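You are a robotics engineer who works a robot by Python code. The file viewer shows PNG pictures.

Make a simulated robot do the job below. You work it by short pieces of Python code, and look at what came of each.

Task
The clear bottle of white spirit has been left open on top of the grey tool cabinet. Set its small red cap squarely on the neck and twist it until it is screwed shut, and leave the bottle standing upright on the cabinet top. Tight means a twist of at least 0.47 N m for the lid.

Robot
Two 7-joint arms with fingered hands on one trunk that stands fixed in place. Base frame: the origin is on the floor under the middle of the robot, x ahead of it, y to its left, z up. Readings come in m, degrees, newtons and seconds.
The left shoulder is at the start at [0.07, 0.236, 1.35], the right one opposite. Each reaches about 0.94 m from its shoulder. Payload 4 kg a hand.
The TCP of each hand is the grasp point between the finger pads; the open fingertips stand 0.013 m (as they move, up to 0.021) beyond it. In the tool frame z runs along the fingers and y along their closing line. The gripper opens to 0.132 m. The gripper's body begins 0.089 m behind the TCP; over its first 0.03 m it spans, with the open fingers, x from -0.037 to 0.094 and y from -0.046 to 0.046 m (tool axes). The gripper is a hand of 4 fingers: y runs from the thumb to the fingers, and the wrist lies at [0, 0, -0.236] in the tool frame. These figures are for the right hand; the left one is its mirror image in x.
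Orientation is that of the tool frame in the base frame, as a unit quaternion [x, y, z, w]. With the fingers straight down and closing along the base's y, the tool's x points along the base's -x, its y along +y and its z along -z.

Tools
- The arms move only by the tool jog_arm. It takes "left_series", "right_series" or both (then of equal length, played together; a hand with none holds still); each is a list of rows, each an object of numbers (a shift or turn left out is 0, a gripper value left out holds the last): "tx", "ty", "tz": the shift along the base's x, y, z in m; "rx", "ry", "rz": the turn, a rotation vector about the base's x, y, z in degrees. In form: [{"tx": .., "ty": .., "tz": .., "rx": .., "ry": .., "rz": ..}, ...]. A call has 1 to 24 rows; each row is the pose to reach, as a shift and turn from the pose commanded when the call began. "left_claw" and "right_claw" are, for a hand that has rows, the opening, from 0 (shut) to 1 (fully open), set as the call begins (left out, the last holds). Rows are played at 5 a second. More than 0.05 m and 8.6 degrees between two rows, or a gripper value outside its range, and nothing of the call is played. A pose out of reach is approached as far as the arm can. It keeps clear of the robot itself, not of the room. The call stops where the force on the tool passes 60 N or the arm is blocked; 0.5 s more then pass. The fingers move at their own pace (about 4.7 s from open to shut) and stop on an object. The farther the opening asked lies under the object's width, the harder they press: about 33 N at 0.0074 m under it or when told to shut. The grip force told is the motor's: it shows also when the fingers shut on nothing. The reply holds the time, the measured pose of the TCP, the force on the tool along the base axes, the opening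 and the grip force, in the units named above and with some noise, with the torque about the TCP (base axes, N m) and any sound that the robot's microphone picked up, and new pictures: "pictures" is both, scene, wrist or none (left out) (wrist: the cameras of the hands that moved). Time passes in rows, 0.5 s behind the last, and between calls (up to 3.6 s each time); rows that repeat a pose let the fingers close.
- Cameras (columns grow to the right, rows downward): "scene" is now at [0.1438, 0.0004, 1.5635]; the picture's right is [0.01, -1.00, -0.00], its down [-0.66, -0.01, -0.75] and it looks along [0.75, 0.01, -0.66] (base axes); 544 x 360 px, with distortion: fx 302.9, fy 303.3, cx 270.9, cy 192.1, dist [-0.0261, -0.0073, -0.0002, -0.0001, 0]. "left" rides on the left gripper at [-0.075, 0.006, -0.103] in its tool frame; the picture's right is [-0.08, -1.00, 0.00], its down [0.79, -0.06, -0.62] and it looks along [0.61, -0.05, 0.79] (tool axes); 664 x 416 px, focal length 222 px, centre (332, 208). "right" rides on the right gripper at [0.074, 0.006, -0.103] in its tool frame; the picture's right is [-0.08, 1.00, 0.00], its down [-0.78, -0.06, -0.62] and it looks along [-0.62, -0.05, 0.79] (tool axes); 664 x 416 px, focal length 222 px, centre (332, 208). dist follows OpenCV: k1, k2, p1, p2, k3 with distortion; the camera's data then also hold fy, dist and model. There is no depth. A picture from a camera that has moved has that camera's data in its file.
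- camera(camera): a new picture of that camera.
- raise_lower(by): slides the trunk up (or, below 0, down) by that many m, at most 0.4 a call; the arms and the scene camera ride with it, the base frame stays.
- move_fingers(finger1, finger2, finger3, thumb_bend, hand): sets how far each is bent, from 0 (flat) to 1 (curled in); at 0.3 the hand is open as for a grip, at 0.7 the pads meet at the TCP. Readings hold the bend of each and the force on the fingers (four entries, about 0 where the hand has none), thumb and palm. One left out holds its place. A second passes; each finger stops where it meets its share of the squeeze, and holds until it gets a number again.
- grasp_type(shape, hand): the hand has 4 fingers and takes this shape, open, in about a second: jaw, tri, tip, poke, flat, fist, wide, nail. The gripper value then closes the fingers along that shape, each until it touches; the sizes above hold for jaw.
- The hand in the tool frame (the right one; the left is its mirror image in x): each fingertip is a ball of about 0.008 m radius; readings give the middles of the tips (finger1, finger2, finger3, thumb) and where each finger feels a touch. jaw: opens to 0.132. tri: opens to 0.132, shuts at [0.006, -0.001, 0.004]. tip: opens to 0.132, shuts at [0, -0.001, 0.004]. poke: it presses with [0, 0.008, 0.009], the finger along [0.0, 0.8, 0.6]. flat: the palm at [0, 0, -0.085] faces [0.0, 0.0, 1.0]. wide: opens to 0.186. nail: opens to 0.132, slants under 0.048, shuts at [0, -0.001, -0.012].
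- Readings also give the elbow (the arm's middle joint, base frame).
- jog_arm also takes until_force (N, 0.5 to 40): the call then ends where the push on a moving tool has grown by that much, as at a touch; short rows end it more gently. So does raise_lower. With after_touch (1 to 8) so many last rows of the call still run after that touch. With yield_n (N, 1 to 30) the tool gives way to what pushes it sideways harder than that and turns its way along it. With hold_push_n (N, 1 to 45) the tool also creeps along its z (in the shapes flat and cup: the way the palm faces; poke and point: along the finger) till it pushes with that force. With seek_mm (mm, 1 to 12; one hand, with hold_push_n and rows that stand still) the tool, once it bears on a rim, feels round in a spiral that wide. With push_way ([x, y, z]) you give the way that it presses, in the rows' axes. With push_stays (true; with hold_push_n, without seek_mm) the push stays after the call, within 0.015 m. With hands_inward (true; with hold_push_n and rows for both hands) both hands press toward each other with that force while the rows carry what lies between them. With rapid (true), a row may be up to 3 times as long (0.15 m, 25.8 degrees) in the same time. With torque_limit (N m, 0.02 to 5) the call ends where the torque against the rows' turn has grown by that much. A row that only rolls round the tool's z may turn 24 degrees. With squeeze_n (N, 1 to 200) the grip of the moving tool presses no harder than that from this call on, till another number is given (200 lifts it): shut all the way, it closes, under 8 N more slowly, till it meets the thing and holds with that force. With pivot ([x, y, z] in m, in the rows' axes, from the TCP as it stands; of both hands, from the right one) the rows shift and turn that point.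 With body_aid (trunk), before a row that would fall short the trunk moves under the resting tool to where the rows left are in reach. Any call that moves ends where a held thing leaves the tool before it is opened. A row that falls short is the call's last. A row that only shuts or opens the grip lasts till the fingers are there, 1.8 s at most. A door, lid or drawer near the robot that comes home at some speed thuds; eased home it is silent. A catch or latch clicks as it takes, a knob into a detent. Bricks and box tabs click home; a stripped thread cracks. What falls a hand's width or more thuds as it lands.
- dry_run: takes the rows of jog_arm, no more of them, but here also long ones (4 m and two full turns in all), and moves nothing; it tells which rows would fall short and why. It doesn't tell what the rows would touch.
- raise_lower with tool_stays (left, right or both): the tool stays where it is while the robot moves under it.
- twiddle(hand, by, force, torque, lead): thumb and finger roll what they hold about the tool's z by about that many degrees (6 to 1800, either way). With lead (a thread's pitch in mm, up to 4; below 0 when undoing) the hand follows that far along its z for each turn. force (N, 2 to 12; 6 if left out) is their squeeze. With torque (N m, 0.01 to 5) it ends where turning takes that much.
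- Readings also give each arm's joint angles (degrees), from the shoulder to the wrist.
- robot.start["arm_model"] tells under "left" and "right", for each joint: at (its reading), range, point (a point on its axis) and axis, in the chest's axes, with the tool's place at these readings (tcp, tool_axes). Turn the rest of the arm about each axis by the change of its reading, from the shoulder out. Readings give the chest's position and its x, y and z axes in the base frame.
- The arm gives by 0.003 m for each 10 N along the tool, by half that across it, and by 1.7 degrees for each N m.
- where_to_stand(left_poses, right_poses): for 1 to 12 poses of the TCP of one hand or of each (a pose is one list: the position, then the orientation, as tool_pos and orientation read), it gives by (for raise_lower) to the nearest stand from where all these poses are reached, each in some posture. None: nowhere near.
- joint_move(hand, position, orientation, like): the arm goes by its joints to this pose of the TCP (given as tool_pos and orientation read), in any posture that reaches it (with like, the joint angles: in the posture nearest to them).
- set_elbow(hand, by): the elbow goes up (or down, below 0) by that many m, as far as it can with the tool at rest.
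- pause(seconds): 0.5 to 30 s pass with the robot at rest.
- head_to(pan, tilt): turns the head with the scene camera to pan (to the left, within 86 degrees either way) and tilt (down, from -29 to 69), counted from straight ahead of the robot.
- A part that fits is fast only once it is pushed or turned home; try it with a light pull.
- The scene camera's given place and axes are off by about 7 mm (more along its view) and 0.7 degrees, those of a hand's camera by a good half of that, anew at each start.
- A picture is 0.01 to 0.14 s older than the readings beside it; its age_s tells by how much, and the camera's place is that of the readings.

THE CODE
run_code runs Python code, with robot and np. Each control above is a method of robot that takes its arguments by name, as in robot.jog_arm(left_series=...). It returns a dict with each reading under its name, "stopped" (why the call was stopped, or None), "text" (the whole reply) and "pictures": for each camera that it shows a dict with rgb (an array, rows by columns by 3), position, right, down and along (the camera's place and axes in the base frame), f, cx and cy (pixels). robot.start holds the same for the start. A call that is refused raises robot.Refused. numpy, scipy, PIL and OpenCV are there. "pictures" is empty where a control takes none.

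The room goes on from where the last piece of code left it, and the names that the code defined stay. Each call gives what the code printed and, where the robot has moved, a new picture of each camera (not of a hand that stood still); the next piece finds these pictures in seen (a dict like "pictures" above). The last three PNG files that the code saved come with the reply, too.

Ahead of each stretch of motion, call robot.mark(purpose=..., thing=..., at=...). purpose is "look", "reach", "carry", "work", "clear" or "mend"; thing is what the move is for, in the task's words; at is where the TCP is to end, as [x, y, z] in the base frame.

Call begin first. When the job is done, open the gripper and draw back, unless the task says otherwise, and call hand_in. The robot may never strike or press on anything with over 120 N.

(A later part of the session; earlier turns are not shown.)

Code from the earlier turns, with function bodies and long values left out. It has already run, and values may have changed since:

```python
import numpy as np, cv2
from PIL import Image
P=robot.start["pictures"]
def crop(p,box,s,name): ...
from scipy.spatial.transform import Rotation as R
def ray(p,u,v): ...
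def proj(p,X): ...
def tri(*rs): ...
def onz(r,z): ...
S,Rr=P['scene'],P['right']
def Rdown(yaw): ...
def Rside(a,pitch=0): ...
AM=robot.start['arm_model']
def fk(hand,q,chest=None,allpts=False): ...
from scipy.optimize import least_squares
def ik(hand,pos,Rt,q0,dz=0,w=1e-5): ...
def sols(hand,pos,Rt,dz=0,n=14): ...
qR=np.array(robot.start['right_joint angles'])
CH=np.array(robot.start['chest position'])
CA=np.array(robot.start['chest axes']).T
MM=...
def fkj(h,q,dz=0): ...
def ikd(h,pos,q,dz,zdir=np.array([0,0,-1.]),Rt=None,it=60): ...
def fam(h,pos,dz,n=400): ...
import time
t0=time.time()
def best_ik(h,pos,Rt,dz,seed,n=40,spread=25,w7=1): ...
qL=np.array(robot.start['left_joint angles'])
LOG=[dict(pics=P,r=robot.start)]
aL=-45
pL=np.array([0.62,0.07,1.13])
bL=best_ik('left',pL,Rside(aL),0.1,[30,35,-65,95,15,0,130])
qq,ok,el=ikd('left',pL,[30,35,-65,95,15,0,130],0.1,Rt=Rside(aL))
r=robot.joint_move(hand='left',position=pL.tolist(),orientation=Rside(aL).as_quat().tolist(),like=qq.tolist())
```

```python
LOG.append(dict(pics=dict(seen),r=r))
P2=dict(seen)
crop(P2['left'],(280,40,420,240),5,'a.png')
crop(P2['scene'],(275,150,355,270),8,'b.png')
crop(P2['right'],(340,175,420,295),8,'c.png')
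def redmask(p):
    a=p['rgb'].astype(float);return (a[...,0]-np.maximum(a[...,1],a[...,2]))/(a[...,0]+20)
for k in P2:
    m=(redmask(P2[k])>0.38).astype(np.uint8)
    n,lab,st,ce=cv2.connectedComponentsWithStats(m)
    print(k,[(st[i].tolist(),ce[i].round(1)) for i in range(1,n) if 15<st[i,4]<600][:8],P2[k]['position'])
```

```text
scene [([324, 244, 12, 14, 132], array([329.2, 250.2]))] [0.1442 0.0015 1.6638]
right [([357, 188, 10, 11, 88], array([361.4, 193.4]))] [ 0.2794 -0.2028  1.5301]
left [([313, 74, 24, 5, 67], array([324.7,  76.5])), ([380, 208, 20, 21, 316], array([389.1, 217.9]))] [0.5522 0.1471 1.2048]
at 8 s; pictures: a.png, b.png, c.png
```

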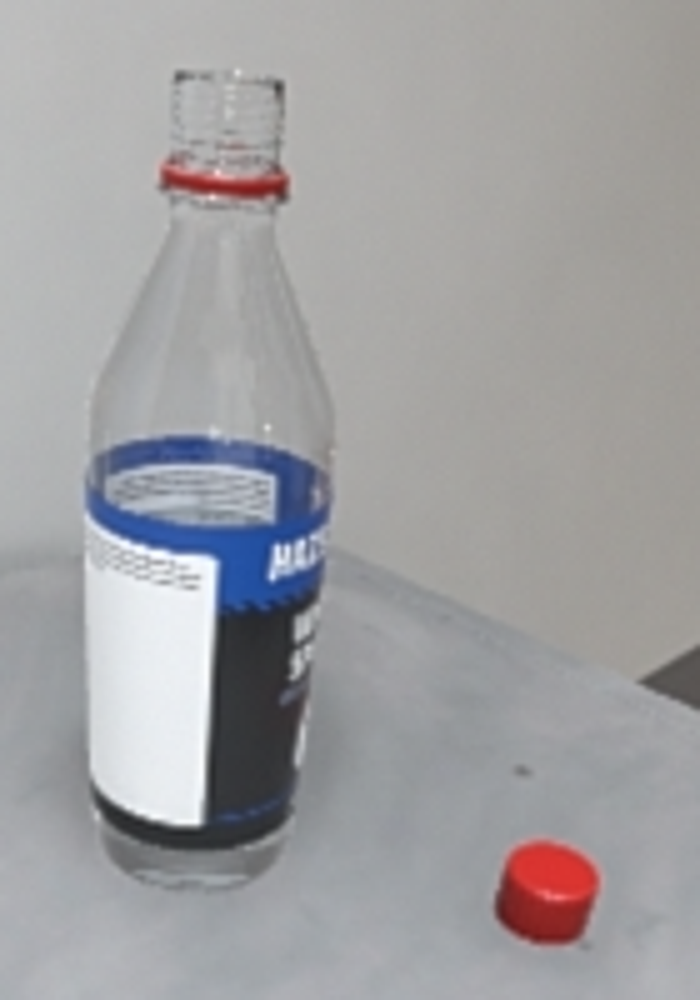

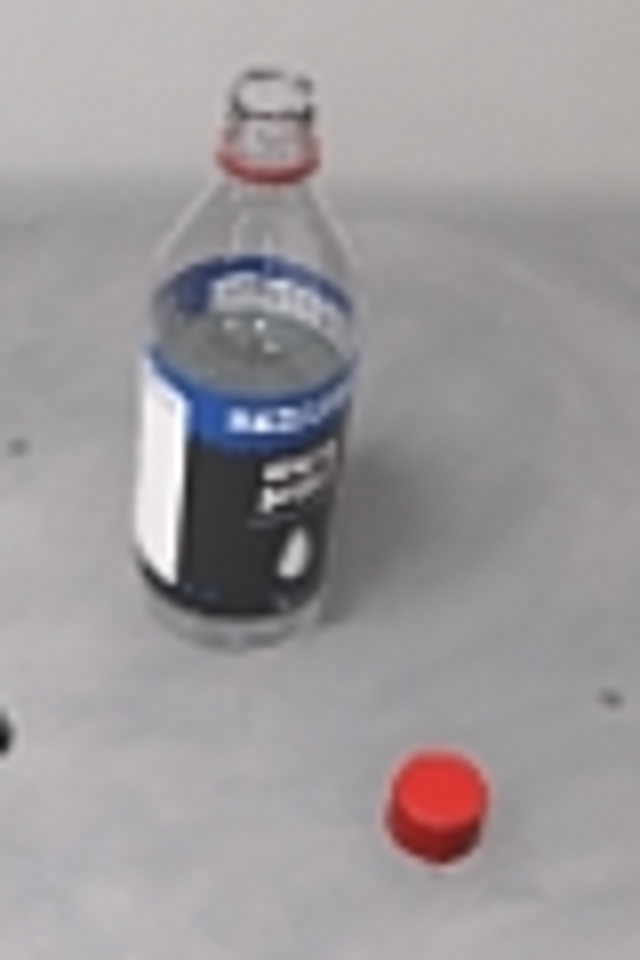

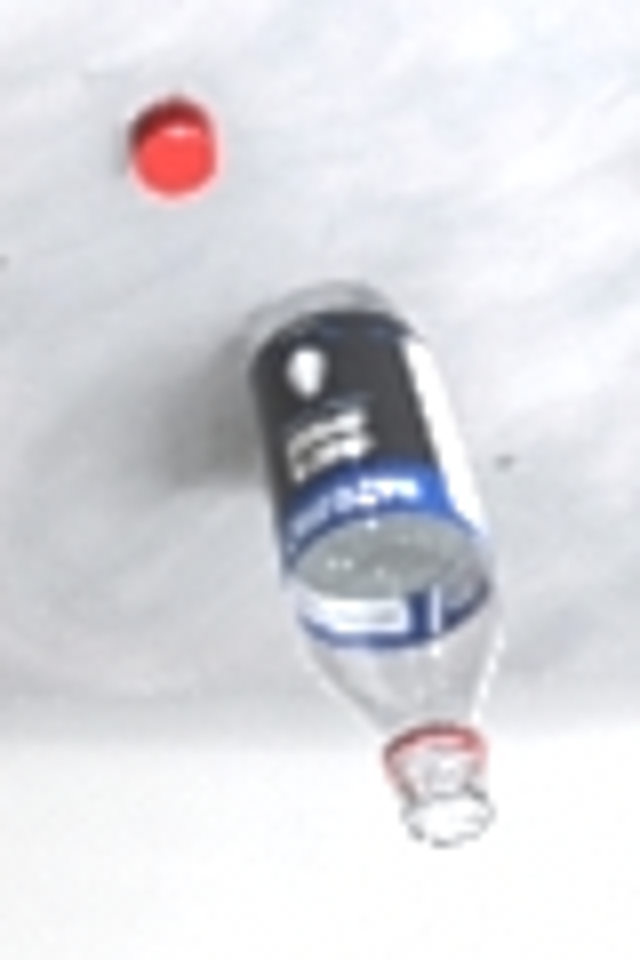

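```python
def px(box,s,x,y): return (box[0]+x/s-0.5,box[1]+y/s-0.5)
def corr(p,c):
    M=np.stack([p['right'],p['down'],p['along']],1)
    M2=M@R.from_rotvec(c[3:6]).as_matrix()
    q=dict(p);q['position']=p['position']+M@c[:3];q['right'],q['down'],q['along']=M2.T
    return q
OBS=[]
def ob(cam,p,name,uv,s=0.7): OBS.append((cam,p,name,np.array(uv,float),s))
ob('scene',S,'cap',(333.6,224.1));ob('right',Rr,'cap',(365.4,214.9))
ob('scene',S,'neck',(311.5,127.8));ob('right',Rr,'neck',(405.4,314.1))
ob('scene',S,'spot',px((270,110),7,609,731));ob('right',Rr,'spot',px((280,140),4,241,351))
ob('scene',S,'spot2',px((120,130),4,1001,511));ob('right',Rr,'spot2',px((280,140),4,220,186))
ob('scene',S,'FR',px((120,130),4,1187,541));ob('right',Rr,'FR',px((280,140),4,50,169))
ob('scene',S,'FL',px((120,130),4,81,527));ob('right',Rr,'FL',px((280,140),4,1155,93))
b=(280,40);ob('left',P2['left'],'cap',px(b,5,552,869));ob('left',P2['left'],'neck',px(b,5,229,77));ob('left',P2['left'],'spot',px(b,5,523,771));ob('left',P2['left'],'label',px(b,5,210,482),1.2)
b=(275,150);ob('scene',P2['scene'],'cap',px(b,8,440,788));ob('scene',P2['scene'],'neck',px(b,8,274,95));ob('scene',P2['scene'],'spot',px(b,8,611,699));ob('scene',P2['scene'],'label',px(b,8,254,330),1.2)
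b=(340,175);ob('right',P2['right'],'cap',px(b,8,176,161));ob('right',P2['right'],'neck',px(b,8,449,817));ob('right',P2['right'],'spot',px(b,8,2,261));ob('right',P2['right'],'label',px(b,8,392,584),1.2)
def bundle(OBS,flat=('spot','spot2','FR','FL')):
    names=sorted({o[2] for o in OBS});cams=['scene','left','right']
    X0=[tri(*[ray(o[1],*o[3]) for o in OBS if o[2]==n])[0] for n in names]
    sg=np.array([[.004,.004,.007,.008,.008,.008],[.0025,.0025,.004,.005,.005,.005],[.0025,.0025,.004,.005,.005,.005]])
    def f(x):
        C=x[:18].reshape(3,6);X=dict(zip(names,x[18:].reshape(-1,3)))
        e=[(C/sg).ravel()]
        for cam,p,n,uv,s in OBS: e.append((proj(corr(p,C[cams.index(cam)]),X[n])[0]-uv)/s)
        z=np.array([X[n][2] for n in flat]);e.append((z-z.mean())/0.001)
        e.append((X['neck']-X['label'])[:2]/0.001)
        return np.concatenate(e)
    s=least_squares(f,np.r_[np.zeros(18),np.ravel(X0)],x_scale=0.01)
    sd=np.sqrt(np.diag(np.linalg.inv(s.jac.T@s.jac)))
    print('cost',s.cost,len(s.fun)-len(s.x))
    for n,x,d in zip(names,s.x[18:].reshape(-1,3),sd[18:].reshape(-1,3)): print(n,x.round(4),d.round(4))
    print(s.x[:18].reshape(3,6).round(4));print(sd[:18].reshape(3,6).round(4))
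    return dict(zip(cams,s.x[:18].reshape(3,6))),dict(zip(names,s.x[18:].reshape(-1,3))),s
CAL,X,sol=bundle(OBS)
pl=corr(P2['left'],CAL['left'])
for n,w in (('cap',95/5),('neck',113/5),('label',248/5)):
    print(n,'dia',w*((X[n]-pl['position'])@pl['along'])/pl['f'])
for tgt,yaw in (([0.62,-0.19,1.2],90),([0.63,-0.17,1.16],90)):
  q,ok,el=ikd('right',np.array(tgt),best_ik('right',tgt,Rdown(0),0.1,[110,10,-126,70,-65,30,55])[1]-[0,0,0,0,0,0,yaw],0.1,Rt=Rdown(yaw));print(q,ok)
  for t in np.linspace(0,1,11):
    p,o,J,ps=fkj('right',qR*(1-t)+q*t,0.1);print(p.round(3),o[:,2].round(2),o[:,1].round(2),ps[3].round(2))
```

```text
cost 6.064709602092683 33
FL [0.5684 0.3329 0.9482] [0.0044 0.0046 0.0046]
FR [ 0.5671 -0.332   0.9482] [0.0036 0.004  0.0047]
cap [ 0.678  -0.148   0.9672] [0.0035 0.003  0.0041]
label [ 0.7912 -0.0816  1.0837] [0.0041 0.0028 0.0036]
neck [ 0.7912 -0.0816  1.1852] [0.004  0.0027 0.0028]
spot [ 0.7347 -0.2206  0.9481] [0.0042 0.0035 0.0045]
spot2 [ 0.5883 -0.2256  0.9482] [0.0037 0.0033 0.0046]
[[-0.0011  0.0032  0.0036 -0.0091 -0.0089  0.0025]
 [-0.0006  0.0012 -0.0028 -0.0016  0.0003 -0.0003]
 [-0.0018  0.002  -0.0009 -0.0044 -0.0059  0.0013]]
[[0.0033 0.0033 0.0041 0.0045 0.0045 0.0046]
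 [0.0023 0.0022 0.003  0.0045 0.0047 0.0048]
 [0.0023 0.0022 0.003  0.0038 0.004  0.0042]]
cap dia 0.03320711839220612
neck dia 0.027968703657781837
label dia 0.07524231931184829
[ 117.90755023   20.34475671 -130.1752157    79.79524834  -65.17748145   30.71634959  -33.09139372] True
[ 0.351 -0.207  1.428] [ 0.  0. -1.] [0. 1. 0.] [ 0.12 -0.42  1.74]
[ 0.385 -0.275  1.456] [ 0.14  0.23 -0.96] [0.07 0.97 0.24] [ 0.06 -0.48  1.7 ]
[ 0.407 -0.334  1.452] [ 0.25  0.44 -0.86] [0.05 0.88 0.46] [ 0.04 -0.53  1.63]
[ 0.432 -0.365  1.418] [ 0.31  0.61 -0.73] [-0.04  0.78  0.63] [ 0.04 -0.57  1.55]
[ 0.464 -0.354  1.367] [ 0.29  0.74 -0.61] [-0.17  0.67  0.73] [ 0.08 -0.58  1.48]
[ 0.497 -0.304  1.317] [ 0.2   0.82 -0.54] [-0.33  0.57  0.75] [ 0.14 -0.58  1.43]
[ 0.522 -0.232  1.272] [ 0.06  0.84 -0.54] [-0.5   0.49  0.71] [ 0.21 -0.55  1.41]
[ 0.534 -0.163  1.232] [-0.08  0.78 -0.62] [-0.68  0.41  0.61] [ 0.28 -0.51  1.42]
[ 0.543 -0.124  1.196] [-0.17  0.62 -0.77] [-0.85  0.31  0.43] [ 0.34 -0.46  1.46]
[ 0.568 -0.134  1.176] [-0.15  0.35 -0.93] [-0.96  0.17  0.22] [ 0.37 -0.4   1.52]
[ 0.62 -0.19  1.2 ] [-0. -0. -1.] [-1.  0. -0.] [ 0.37 -0.33  1.59]
[ 111.43849634   17.79077223 -127.48694901   75.23816276  -65.16159075   27.27127394  -33.32007632] True
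[ 0.351 -0.207  1.428] [ 0.  0. -1.] [0. 1. 0.] [ 0.12 -0.42  1.74]
[ 0.389 -0.275  1.456] [ 0.14  0.24 -0.96] [0.07 0.97 0.25] [ 0.07 -0.48  1.7 ]
[ 0.414 -0.337  1.45 ] [ 0.26  0.44 -0.86] [0.05 0.88 0.47] [ 0.04 -0.53  1.63]
[ 0.441 -0.371  1.412] [ 0.32  0.61 -0.73] [-0.02  0.77  0.63] [ 0.05 -0.57  1.55]
[ 0.474 -0.362  1.356] [ 0.3   0.73 -0.61] [-0.14  0.67  0.73] [ 0.08 -0.58  1.48]
[ 0.508 -0.312  1.298] [ 0.21  0.81 -0.54] [-0.29  0.58  0.76] [ 0.14 -0.58  1.43]
[ 0.533 -0.236  1.247] [ 0.08  0.84 -0.54] [-0.45  0.51  0.73] [ 0.21 -0.55  1.4 ]
[ 0.544 -0.163  1.202] [-0.07  0.78 -0.62] [-0.64  0.44  0.63] [ 0.29 -0.51  1.41]
[ 0.552 -0.119  1.163] [-0.16  0.62 -0.77] [-0.82  0.35  0.45] [ 0.34 -0.45  1.44]
[ 0.576 -0.122  1.14 ] [-0.15  0.35 -0.93] [-0.95  0.2   0.23] [ 0.38 -0.39  1.49]
[ 0.63 -0.17  1.16] [ 0. -0. -1.] [-1.  0. -0.] [ 0.39 -0.32  1.56]
at 8 s; pictures: none, as the robot has not moved
```

```python
def show(r,h):
    print('t',r['time'],'stopped',r['stopped'])
    for k in ('tool_pos','orientation','force','wrist_torque','grip_width','finger_force','finger forces','fingertips','joint angles'): print(' ',h,k,r[h+'_'+k])
    for l in r['text'].split('\n'):
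        if not l.startswith(('left_','right_','time','chest axes','head','trunk')) or 'touch' in l or 'mean' in l: print(' ',l)
tgt=np.array([0.655,-0.2,1.16])
q,ok,el=ikd('right',tgt,best_ik('right',tgt,Rdown(0),0.1,[110,10,-126,70,-65,30,55])[1]-[0,0,0,0,0,0,90],0.1,Rt=Rdown(90));print(q,ok)
robot.mark(purpose='reach',thing='small red cap',at=tgt.tolist())
r=robot.grasp_type(shape='tip',hand='right')
r=robot.joint_move(hand='right',position=tgt.tolist(),orientation=Rdown(90).as_quat().tolist(),like=q.tolist());show(r,'right')
CMD={'left':[pL.copy(),Rside(aL)],'right':[tgt.copy(),Rdown(90)]}
```

```text
[ 109.98408028   17.27095815 -129.50405974   67.29761674  -65.89727849   30.0986029   -40.20748646] True
t 15.1 stopped None
  right tool_pos [0.6542, -0.2005, 1.1594]
  right orientation [-0.707, 0.708, 0.0, 0.001]
  right force [0.4, -0.9, -0.8]
  right wrist_torque [0.03, -0.01, -0.01]
  right grip_width 0.1318
  right finger_force 0.2
  right finger forces [0.1, 0.0, 0.0, 0.1, 0.1, 0.0]
  right fingertips [[0.022, 0.1037, -0.0115], [0.0004, 0.0745, 0.0062], [-0.023, 0.1028, -0.0112], [0.0005, -0.0753, 0.0035]]
  right joint angles [110.0, 18.6, -127.6, 68.9, -67.3, 28.4, -40.1]
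  chest position: [0.0054, 0.0002, 1.4506]
at 15 s; pictures: scene, right
```

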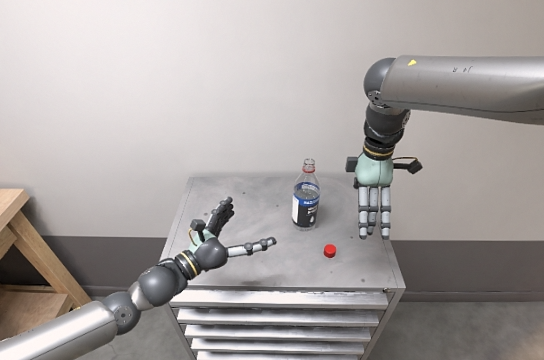

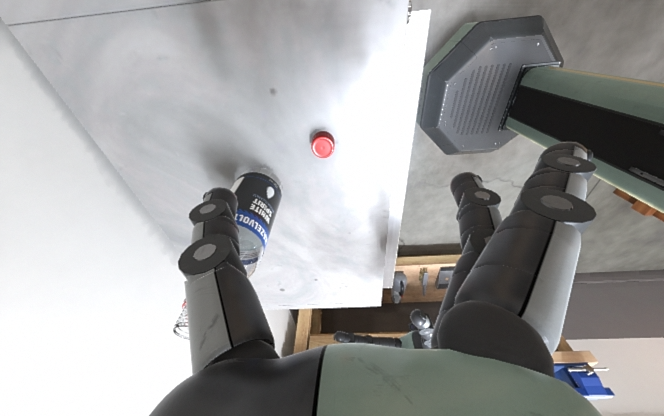

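```python
P3=dict(seen);LOG.append(dict(pics=P3,r=r))
crop(P3['right'],(260,70,380,170),8,'a.png')
crop(P3['scene'],(280,130,440,280),6,'b.png')
crop(P3['scene'],(150,180,300,300),6,'c.png')
for n in X: print(n,proj(corr(P3['right'],CAL['right']),X[n]))
```

```text
FL [[380.15808234 306.18174135]]
FR [[416.42627537 -54.9640381 ]]
cap [[320.88696691 148.14620684]]
label [[230.17138633 246.52730291]]
neck [[186.78508339 336.25700102]]
spot [[271.44875205  92.14462578]]
spot2 [[386.22377691  76.87196471]]
at 15 s; pictures: a.png, b.png, c.png
```

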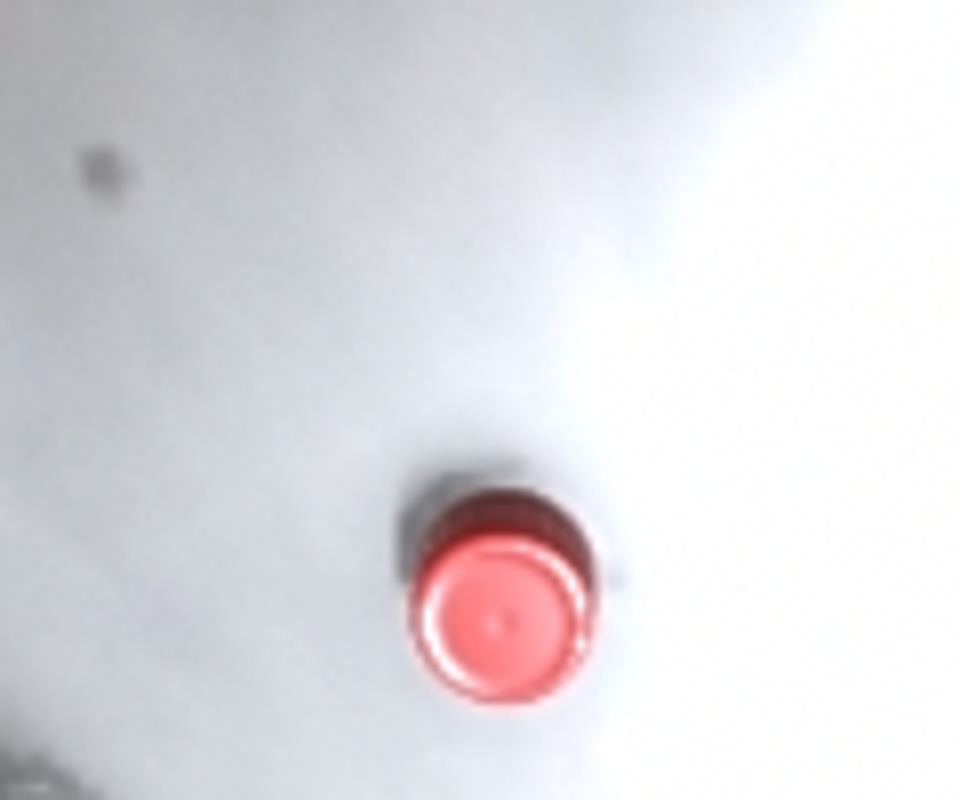

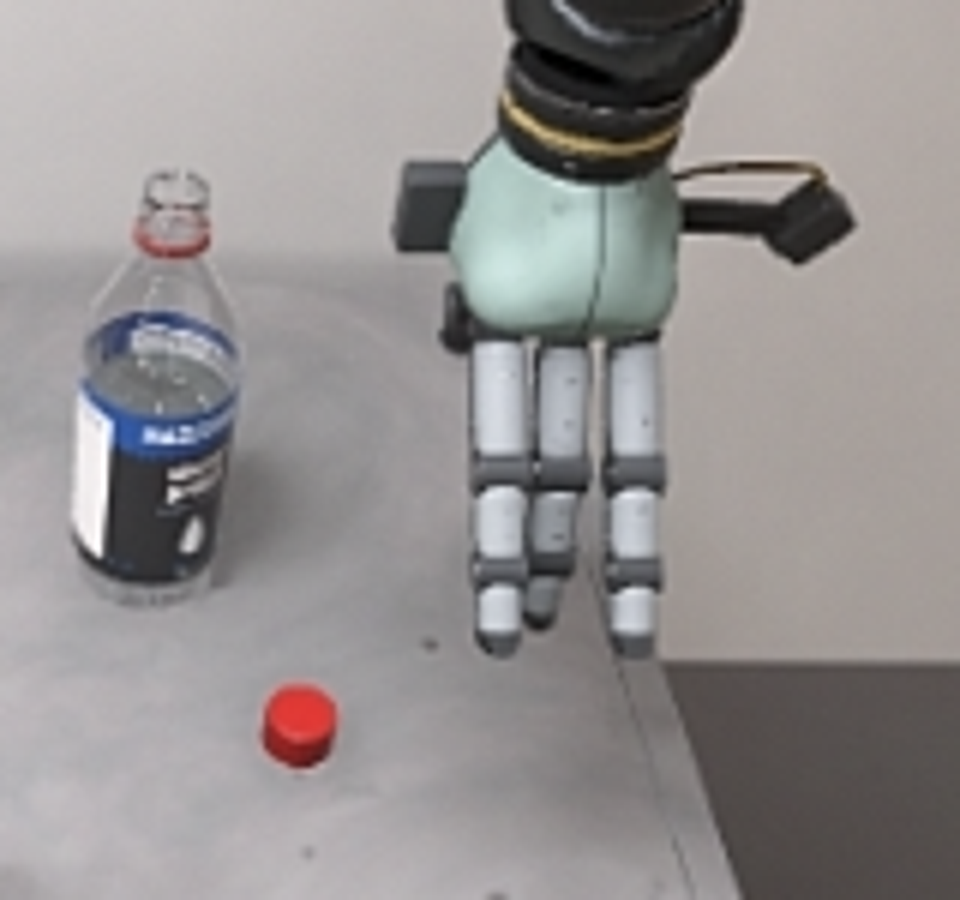

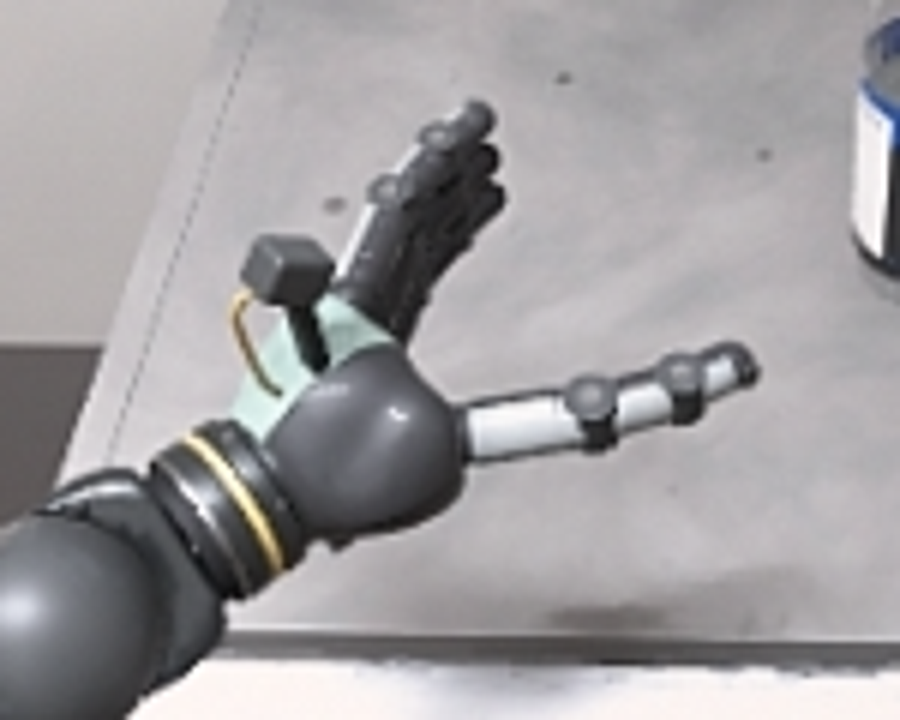

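```python
ob('right',P3['right'],'cap',px((260,70),8,502,620));ob('right',P3['right'],'spot',px((260,70),8,103,170))
CAL,X,sol=bundle(OBS)
def rows_to(h,pos,rotvec=(0,0,0),n=10,via=None,ease=True,rot_t=None):
    p0=CMD[h][0];pts=[p0]+([np.array(v) for v in via] if via else [])+[np.array(pos)];out=[]
    for i in range(1,n+1):
        t=i/n;s=(0.5*t+0.5*t*t*(3-2*t)) if ease else t
        b=list(pts)
        while len(b)>1: b=[b[k]*(1-s)+b[k+1]*s for k in range(len(b)-1)]
        d=b[0]-p0;rv=np.array(rotvec,float)*(t if rot_t is None else rot_t(t))
        out.append(dict(tx=float(d[0]),ty=float(d[1]),tz=float(d[2]),rx=float(rv[0]),ry=float(rv[1]),rz=float(rv[2])))
    return out
def jog(**kw):
    r=robot.jog_arm(**kw)
    for h in ('left','right'):
        s=kw.get(h+'_series')
        if s:
            if r['stopped'] is None and 'pivot' not in kw and 'hold_push_n' not in kw:
                l=s[-1];CMD[h]=[CMD[h][0]+[l.get(k,0) for k in ('tx','ty','tz')],R.from_rotvec([l.get(k,0) for k in ('rx','ry','rz')],degrees=True)*CMD[h][1]]
            else: CMD[h]=[np.array(r[h+'_tool_pos']),R.from_quat(r[h+'_orientation'])]
            show(r,h)
    return r
tgt=np.r_[X['cap'][:2],1.005]
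rows=rows_to('right',tgt,n=11,via=[np.r_[tgt[:2],1.09]])
print(robot.dry_run(right_series=rows)['text'])
robot.mark(purpose='reach',thing='small red cap',at=tgt.tolist())
r=jog(right_series=rows,right_claw=0.42)
```

```text
cost 6.3538323229487945 37
FL [0.5683 0.3316 0.9476] [0.003  0.0042 0.004 ]
FR [ 0.567  -0.3337  0.9476] [0.0023 0.0025 0.0041]
cap [ 0.6775 -0.1495  0.9668] [0.0014 0.0013 0.0033]
label [ 0.791  -0.083   1.0833] [0.0026 0.0018 0.0034]
neck [ 0.7911 -0.083   1.1849] [0.0025 0.0016 0.0026]
spot [ 0.7346 -0.2223  0.9475] [0.0019 0.0017 0.0039]
spot2 [ 0.5882 -0.2272  0.9476] [0.0023 0.0019 0.0041]
[[-0.0007  0.0033  0.0035 -0.0095 -0.0077  0.0023]
 [ 0.0002  0.0012 -0.0023 -0.0016  0.0012 -0.0003]
 [-0.0029  0.0021 -0.0011 -0.0038 -0.0068  0.001 ]]
[[0.0032 0.0033 0.004  0.0043 0.0041 0.0045]
 [0.0019 0.0022 0.0025 0.0045 0.0041 0.0048]
 [0.0017 0.002  0.0028 0.0034 0.0034 0.0041]]
every row is in reach
right fingertips at the last pose, as now bent (base frame): [[0.574, -0.172, 1.017], [0.603, -0.149, 1.0], [0.574, -0.126, 1.017], [0.753, -0.149, 1.001]]
t 17.8 stopped None
  right tool_pos [0.6775, -0.1499, 1.0046]
  right orientation [-0.707, 0.708, 0.0, 0.0]
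  right force [0.0, -0.5, 0.0]
  right wrist_torque [-0.01, -0.04, 0.01]
  right grip_width 0.0547
  right finger_force 0.1
  right finger forces [0.1, 0.0, 0.0, 0.1, 0.0, 0.1]
  right fingertips [[0.023, 0.1028, -0.0122], [-0.0005, 0.0351, 0.0052], [-0.0232, 0.1027, -0.0128], [-0.0003, -0.0367, 0.0048]]
  right joint angles [88.7, 5.8, -126.0, 44.4, -61.9, 23.9, -44.7]
  right joints allow a turn about the tool's z of: [250.0, -140.0]
  chest position: [0.006, 0.001, 1.4487]
at 18 s; pictures: scene, right, left
```

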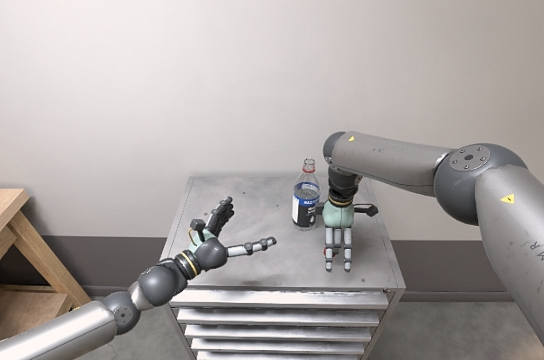

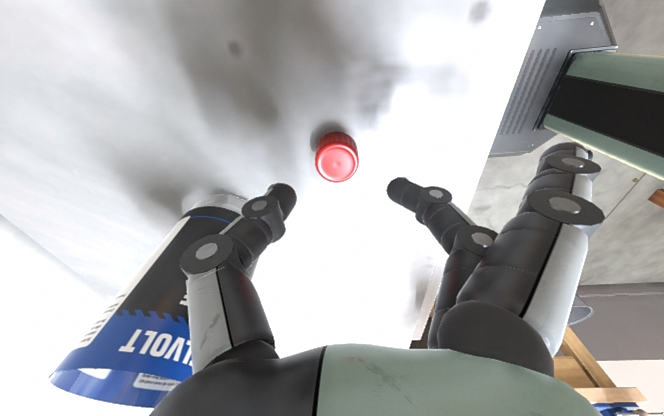

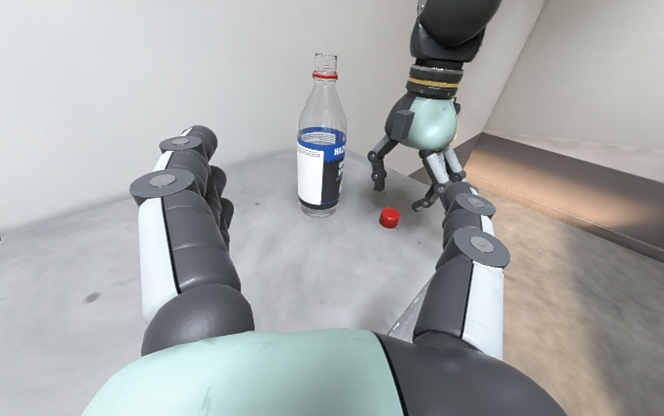

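```python
P4=dict(seen);r4=r;LOG.append(dict(pics=P4,r=r))
from PIL import ImageDraw
def toolpose(r,h): return np.array(r[h+'_tool_pos']),R.from_quat(r[h+'_orientation'])
def over(p,box,s,name,pts=(),curves=(),gamma=1):
    a=(255*(p['rgb']/255.)**gamma).astype(np.uint8)
    im=Image.fromarray(a).crop(box);im=im.resize((im.width*s,im.height*s),Image.BICUBIC);d=ImageDraw.Draw(im)
    f=lambda uv:((uv[0]+.5-box[0])*s,(uv[1]+.5-box[1])*s)
    for Xp,rad in pts:
        u,v=f(proj(p,Xp)[0]);rr=rad*p['f']/((Xp-p['position'])@p['along'])*s
        d.ellipse([u-2,v-2,u+2,v+2],fill=(0,255,0))
        if rad:
            n=Xp-p['position'];n/=np.linalg.norm(n);e1=np.cross(n,[.3,.5,.8]);e1/=np.linalg.norm(e1);e2=np.cross(n,e1)
            d.line([f(uv) for uv in proj(p,np.array([Xp+rad*(e1*np.cos(t)+e2*np.sin(t)) for t in np.linspace(0,6.2832,40)]))],fill=(0,255,0))
    for c in curves: d.line([f(uv) for uv in proj(p,c)],fill=(0,200,255))
    im.save(name)
def circ(c,rad,Rm=None):
    t=np.linspace(0,2*np.pi,60);v=np.stack([np.cos(t),np.sin(t),0*t],1)*rad
    return np.array(c)+(v if Rm is None else Rm.apply(v))
pp,Rp=toolpose(r,'right');tips=pp+Rp.apply(r['right_fingertips'])
cc=[circ(X['cap'],.0165),circ(np.r_[X['cap'][:2],X['spot'][2]],.0165)]
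over(corr(P4['right'],CAL['right']),(250,110,430,230),6,'a.png',[(t,.008) for t in tips]+[(X['cap'],0)],cc,0.7)
over(corr(P4['left'],CAL['left']),(355,160,445,240),10,'b.png',[(t,.008) for t in tips]+[(X['cap'],0)],cc,0.7)
over(corr(P4['right'],CAL['right']),(210,0,510,80),4,'c.png',[(X['spot'],0),(X['spot2'],0)])
```

```text
at 18 s; pictures: a.png, b.png, c.png
```

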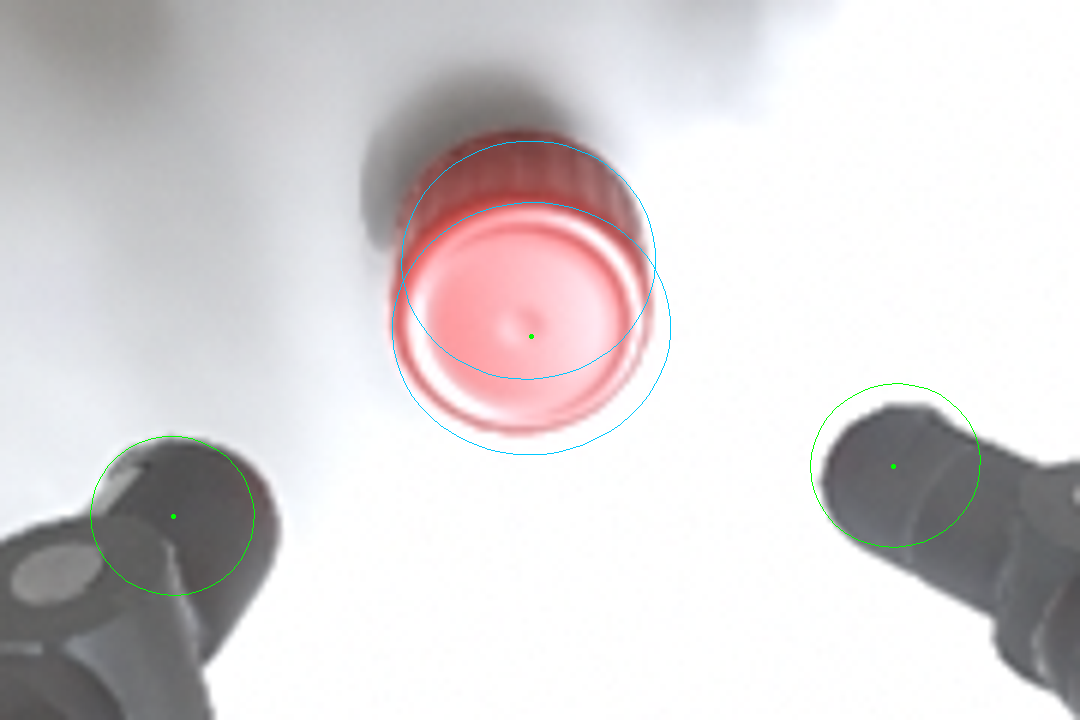

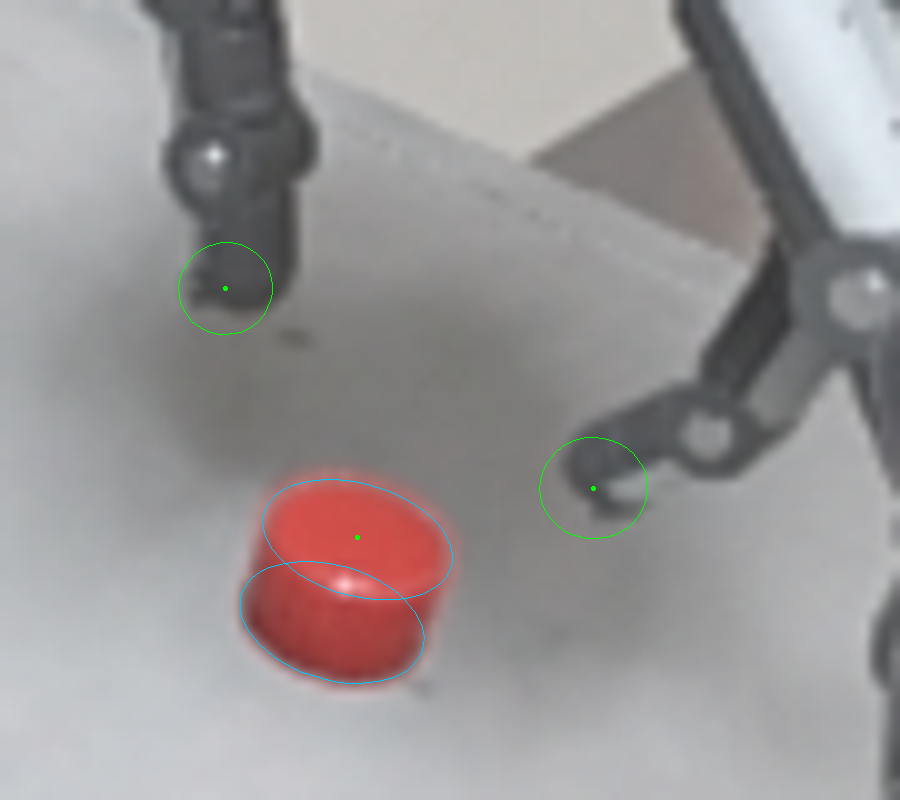

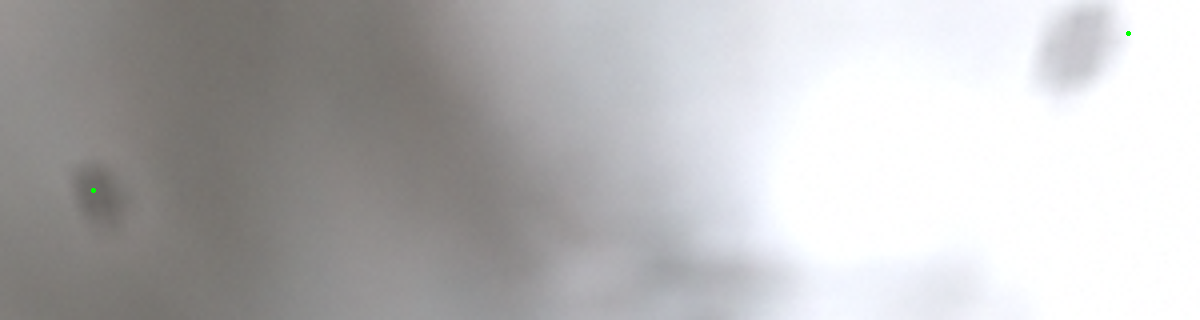

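```python
ob('right',P4['right'],'cap',px((250,110),6,521,326));ob('right',P4['right'],'spot',px((210,0),4,98,196));ob('right',P4['right'],'spot2',px((210,0),4,1076,46))
KN={}
KN['f4']=pp+Rp.apply([0,0.0352,0.005]);KN['t4']=pp+Rp.apply([0,-0.0367,0.0044])
ob('right',P4['right'],'f4',px((250,110),6,895,475),1.2);ob('right',P4['right'],'t4',px((250,110),6,192,517),1.5)
ob('left',P4['left'],'f4',px((355,160),10,603,472),1);ob('left',P4['left'],'t4',px((355,160),10,245,268),1)
ob('left',P4['left'],'cap',px((355,160),10,357,528));ob('left',P4['left'],'spot',px((355,160),10,294,337))
def bundle(OBS,flat=('spot','spot2','FR','FL'),quiet=False):
    names=sorted({o[2] for o in OBS}-set(KN));cams=['scene','left','right']
    X0=[tri(*[ray(o[1],*o[3]) for o in OBS if o[2]==n])[0] for n in names]
    ids=list({id(o[1]) for o in OBS});nn=18+3*len(names)
    sg=np.array([[.004,.004,.007,.008,.008,.008],[.0025,.0025,.004,.005,.005,.005],[.0025,.0025,.004,.005,.005,.005]])
    def f(x):
        C=x[:18].reshape(3,6);X=dict(zip(names,x[18:nn].reshape(-1,3)));X.update(KN);D=x[nn:].reshape(-1,3)
        e=[(C/sg).ravel(),D.ravel()/0.0005]
        for cam,p,n,uv,s in OBS: e.append((proj(corr(p,C[cams.index(cam)]),X[n]+D[ids.index(id(p))])[0]-uv)/s)
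        z=np.array([X[n][2] for n in flat]);e.append((z-z.mean())/0.0005)
        e.append((X['neck']-X['label'])[:2]/0.001)
        return np.concatenate(e)
    s=least_squares(f,np.r_[np.zeros(18),np.ravel(X0),np.zeros(3*len(ids))],x_scale=0.01)
    sd=np.sqrt(np.diag(np.linalg.inv(s.jac.T@s.jac)))
    print('cost',s.cost,len(s.fun)-len(s.x))
    for n,x,d in zip(names,s.x[18:nn].reshape(-1,3),sd[18:nn].reshape(-1,3)): print(n,x.round(4),d.round(4))
    print(s.x[:18].reshape(3,6).round(4));print(sd[:18].reshape(3,6).round(4))
    return dict(zip(cams,s.x[:18].reshape(3,6))),dict(zip(names,s.x[18:nn].reshape(-1,3))),s
CAL,X,sol=bundle(OBS)
cc=[circ(X['cap']-[0,0,.0015],.016),circ(np.r_[X['cap'][:2],X['spot'][2]],.016)]
over(corr(P4['right'],CAL['right']),(250,110,430,230),6,'a.png',[(t,.008) for t in tips]+[(X['cap'],0)],cc,0.7)
over(corr(P4['left'],CAL['left']),(355,160,445,240),10,'b.png',[(t,.008) for t in tips]+[(X['cap'],0)],cc,0.7)
```

```text
cost 9.900754310435758 55
FL [0.57   0.3373 0.9417] [0.0027 0.0027 0.0016]
FR [ 0.5692 -0.3373  0.9417] [0.0019 0.0018 0.0016]
cap [ 0.6794 -0.1502  0.9629] [0.0006 0.0008 0.0012]
label [ 0.7938 -0.0829  1.0802] [0.0021 0.0016 0.0023]
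neck [ 0.7938 -0.0829  1.1832] [0.002  0.0014 0.0015]
spot [ 0.7378 -0.2241  0.9418] [0.001  0.001  0.0015]
spot2 [ 0.5914 -0.229   0.9416] [0.0011 0.0009 0.0015]
[[-0.0009  0.0034 -0.0005 -0.0102 -0.0087  0.0021]
 [-0.0011  0.0027 -0.0032 -0.0041 -0.0014 -0.0003]
 [-0.0034  0.0017 -0.0042 -0.0029 -0.0087  0.0002]]
[[0.0032 0.0033 0.0033 0.0041 0.0039 0.0044]
 [0.0016 0.0017 0.0021 0.0039 0.0038 0.0047]
 [0.0008 0.0008 0.0015 0.0022 0.0022 0.0037]]
at 18 s; pictures: a.png, b.png
```

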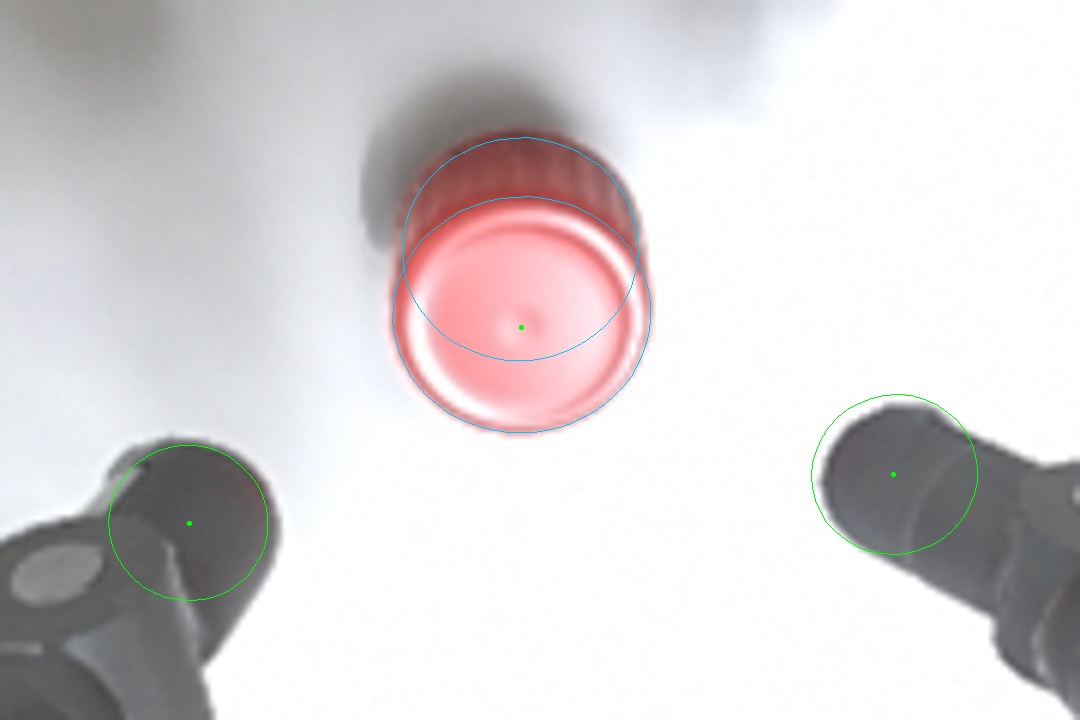

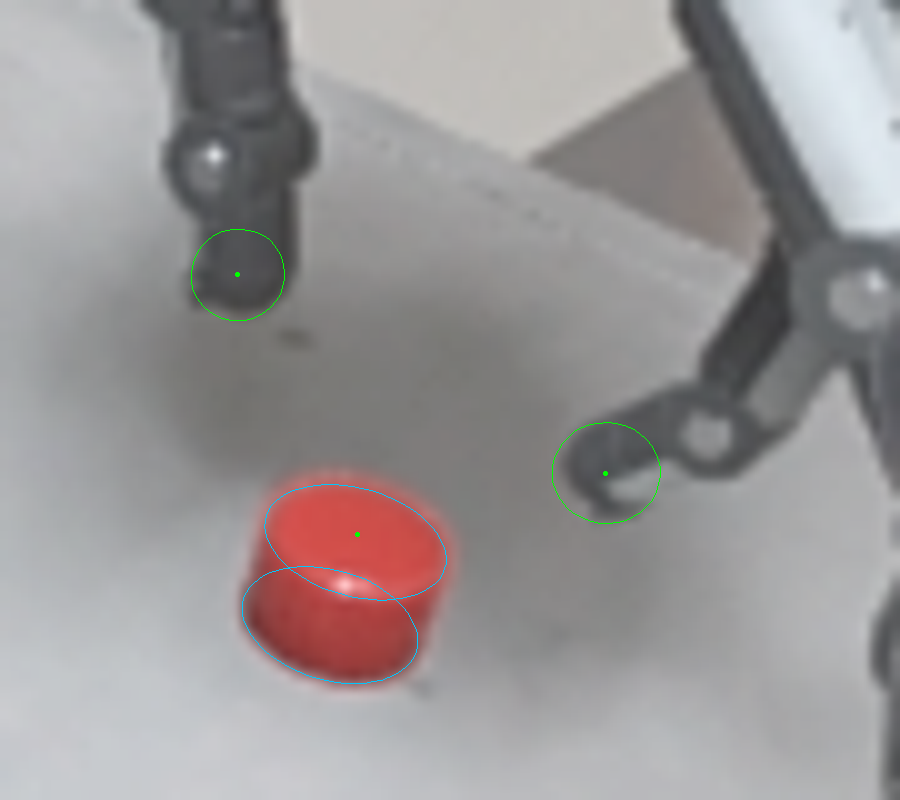

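```python
tgt=np.array([0.6792,-0.150,0.9585])
rows=rows_to('right',tgt,n=6,via=[np.r_[tgt[:2],0.975]])
print(robot.dry_run(right_series=rows)['text'])
robot.mark(purpose='reach',thing='small red cap',at=tgt.tolist())
r=jog(right_series=rows,right_claw=0.33)
def snap(*c): return {k:robot.camera(camera=k)['pictures'][k] for k in (c or ('scene','left','right'))}
P5=snap();r5=r
pp,Rp=toolpose(r,'right');tips=pp+Rp.apply(r['right_fingertips'])
over(corr(P5['right'],CAL['right']),(260,135,440,255),6,'a.png',[(t,.008) for t in tips]+[(X['cap'],0)],cc,0.7)
over(corr(P5['left'],CAL['left']),(345,175,435,255),10,'b.png',[(t,.008) for t in tips]+[(X['cap'],0)],cc,0.7)
```

```text
every row is in reach
right fingertips at the last pose, as now bent (base frame): [[0.576, -0.173, 0.972], [0.644, -0.15, 0.954], [0.576, -0.127, 0.972], [0.716, -0.15, 0.955]]
t 20.0 stopped None
  right tool_pos [0.6806, -0.1498, 0.9589]
  right orientation [-0.707, 0.708, 0.0, 0.0]
  right force [-0.4, 0.5, -0.5]
  right wrist_torque [-0.03, -0.02, 0.03]
  right grip_width 0.0437
  right finger_force 0.0
  right finger forces [0.0, 0.0, 0.1, 0.0, 0.0, 0.0]
  right fingertips [[0.0232, 0.0987, -0.009], [0.0, 0.03, 0.0057], [-0.0226, 0.0992, -0.0091], [-0.0003, -0.0311, 0.0026]]
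  right joint angles [82.6, 1.4, -130.0, 34.2, -58.3, 27.0, -46.5]
  right joints allow a turn about the tool's z of: [230.0, -140.0]
  chest position: [0.0059, 0.001, 1.4486]
at 20 s; pictures: scene, right, a.png, b.png
```

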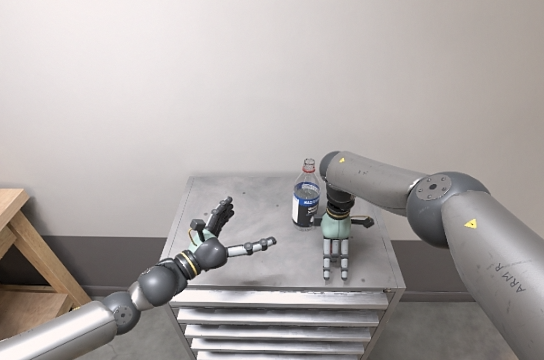

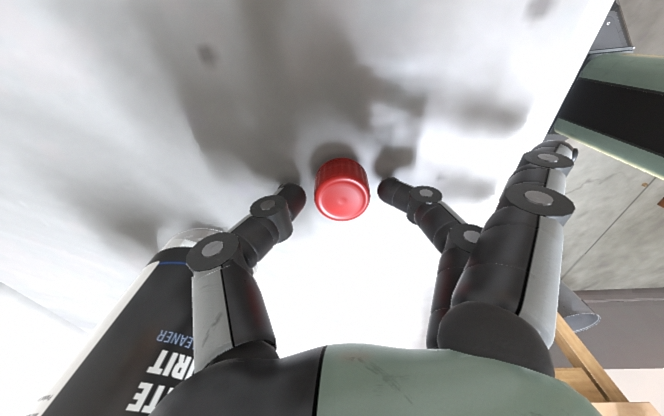

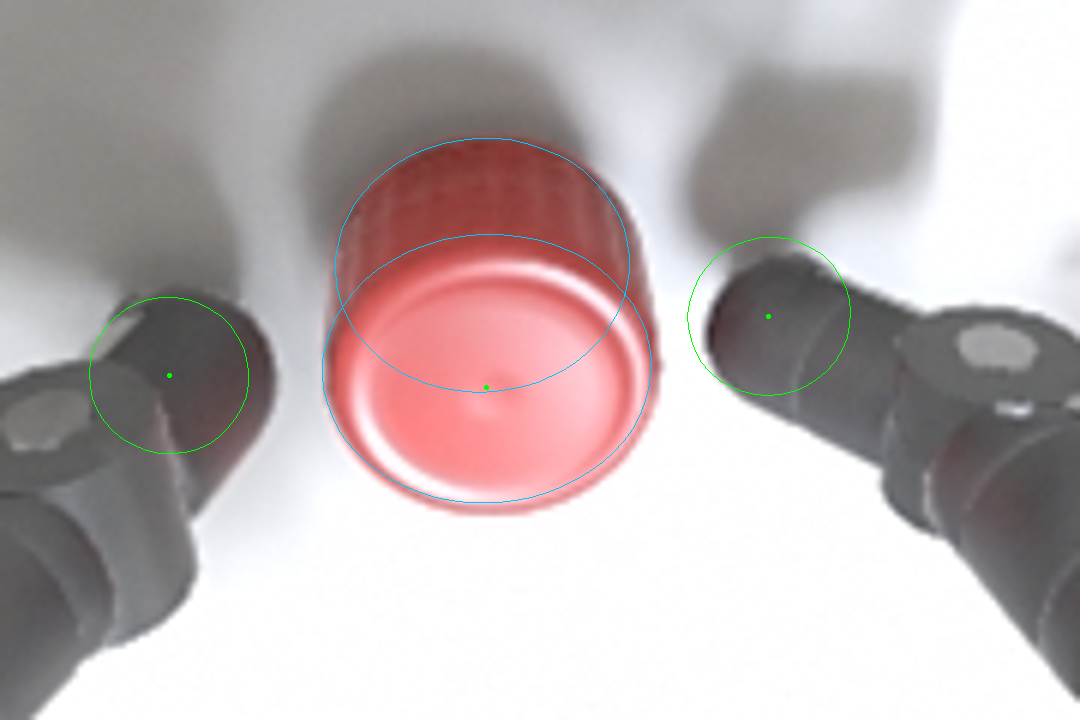

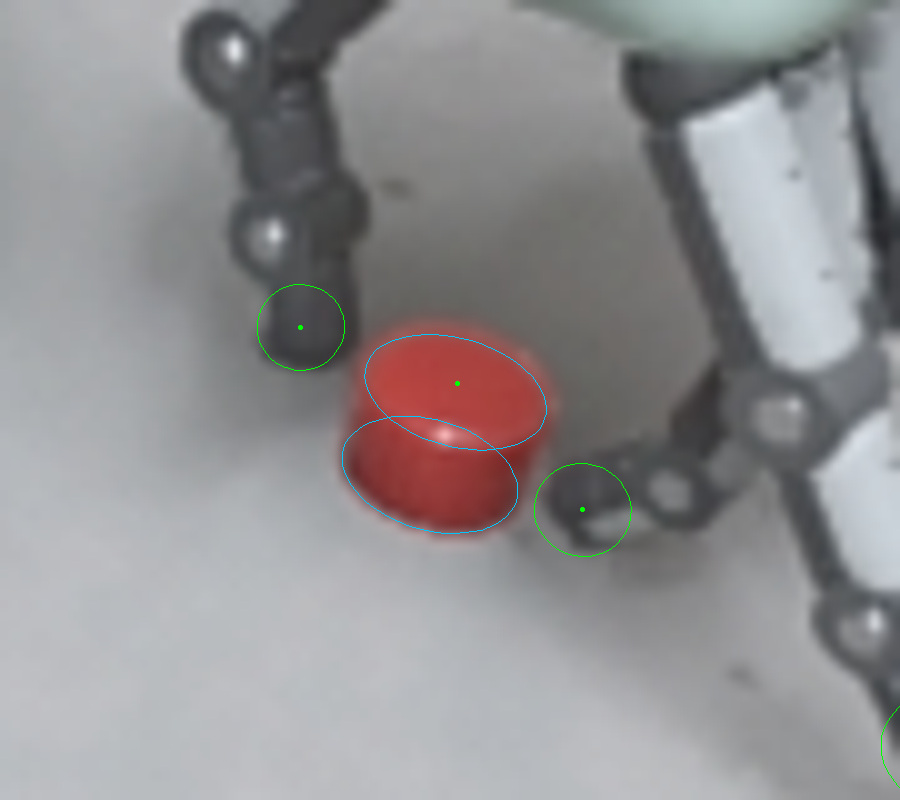

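```python
robot.mark(purpose='reach',thing='small red cap',at=CMD['right'][0].tolist())
r=jog(right_series=[dict(tz=0.0)],right_claw=0.0,squeeze_n=14)
P6=snap();r6=r
pp,Rp=toolpose(r,'right');tips=pp+Rp.apply(r['right_fingertips'])
over(corr(P6['right'],CAL['right']),(260,135,440,255),6,'a.png',[(t,.008) for t in tips]+[(X['cap'],0)],cc,0.7)
over(corr(P6['left'],CAL['left']),(345,175,435,255),10,'b.png',[(t,.008) for t in tips]+[(X['cap'],0)],cc,0.7)
```

```text
t 21.4 stopped None
  right tool_pos [0.6787, -0.1488, 0.9583]
  right orientation [-0.707, 0.708, 0.0, 0.0]
  right force [0.1, -1.3, -0.1]
  right wrist_torque [0.0, 0.0, 0.01]
  right grip_width 0.0309
  right finger_force 14.1
  right finger forces [0.1, 12.2, 0.1, 0.1, 12.2, 0.1]
  right fingertips [[0.0231, 0.0918, -0.0026], [0.0004, 0.0223, 0.0043], [-0.0233, 0.0915, -0.0032], [-0.0003, -0.0243, 0.0033]]
  right joint angles [82.6, 1.6, -129.7, 34.7, -58.3, 26.7, -46.4]
  left_mean force: [0.1, 0.04, 0.13]
  right_mean force: [0.13, 0.23, -0.18]
  right_touch: [-, [0.0004, 0.0166, 0.0034], -, [0.0004, -0.0175, 0.0036]]
  right joints allow a turn about the tool's z of: [230.0, -140.0]
  chest position: [0.0059, 0.001, 1.4486]
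at 21 s; pictures: scene, right, a.png, b.png
```

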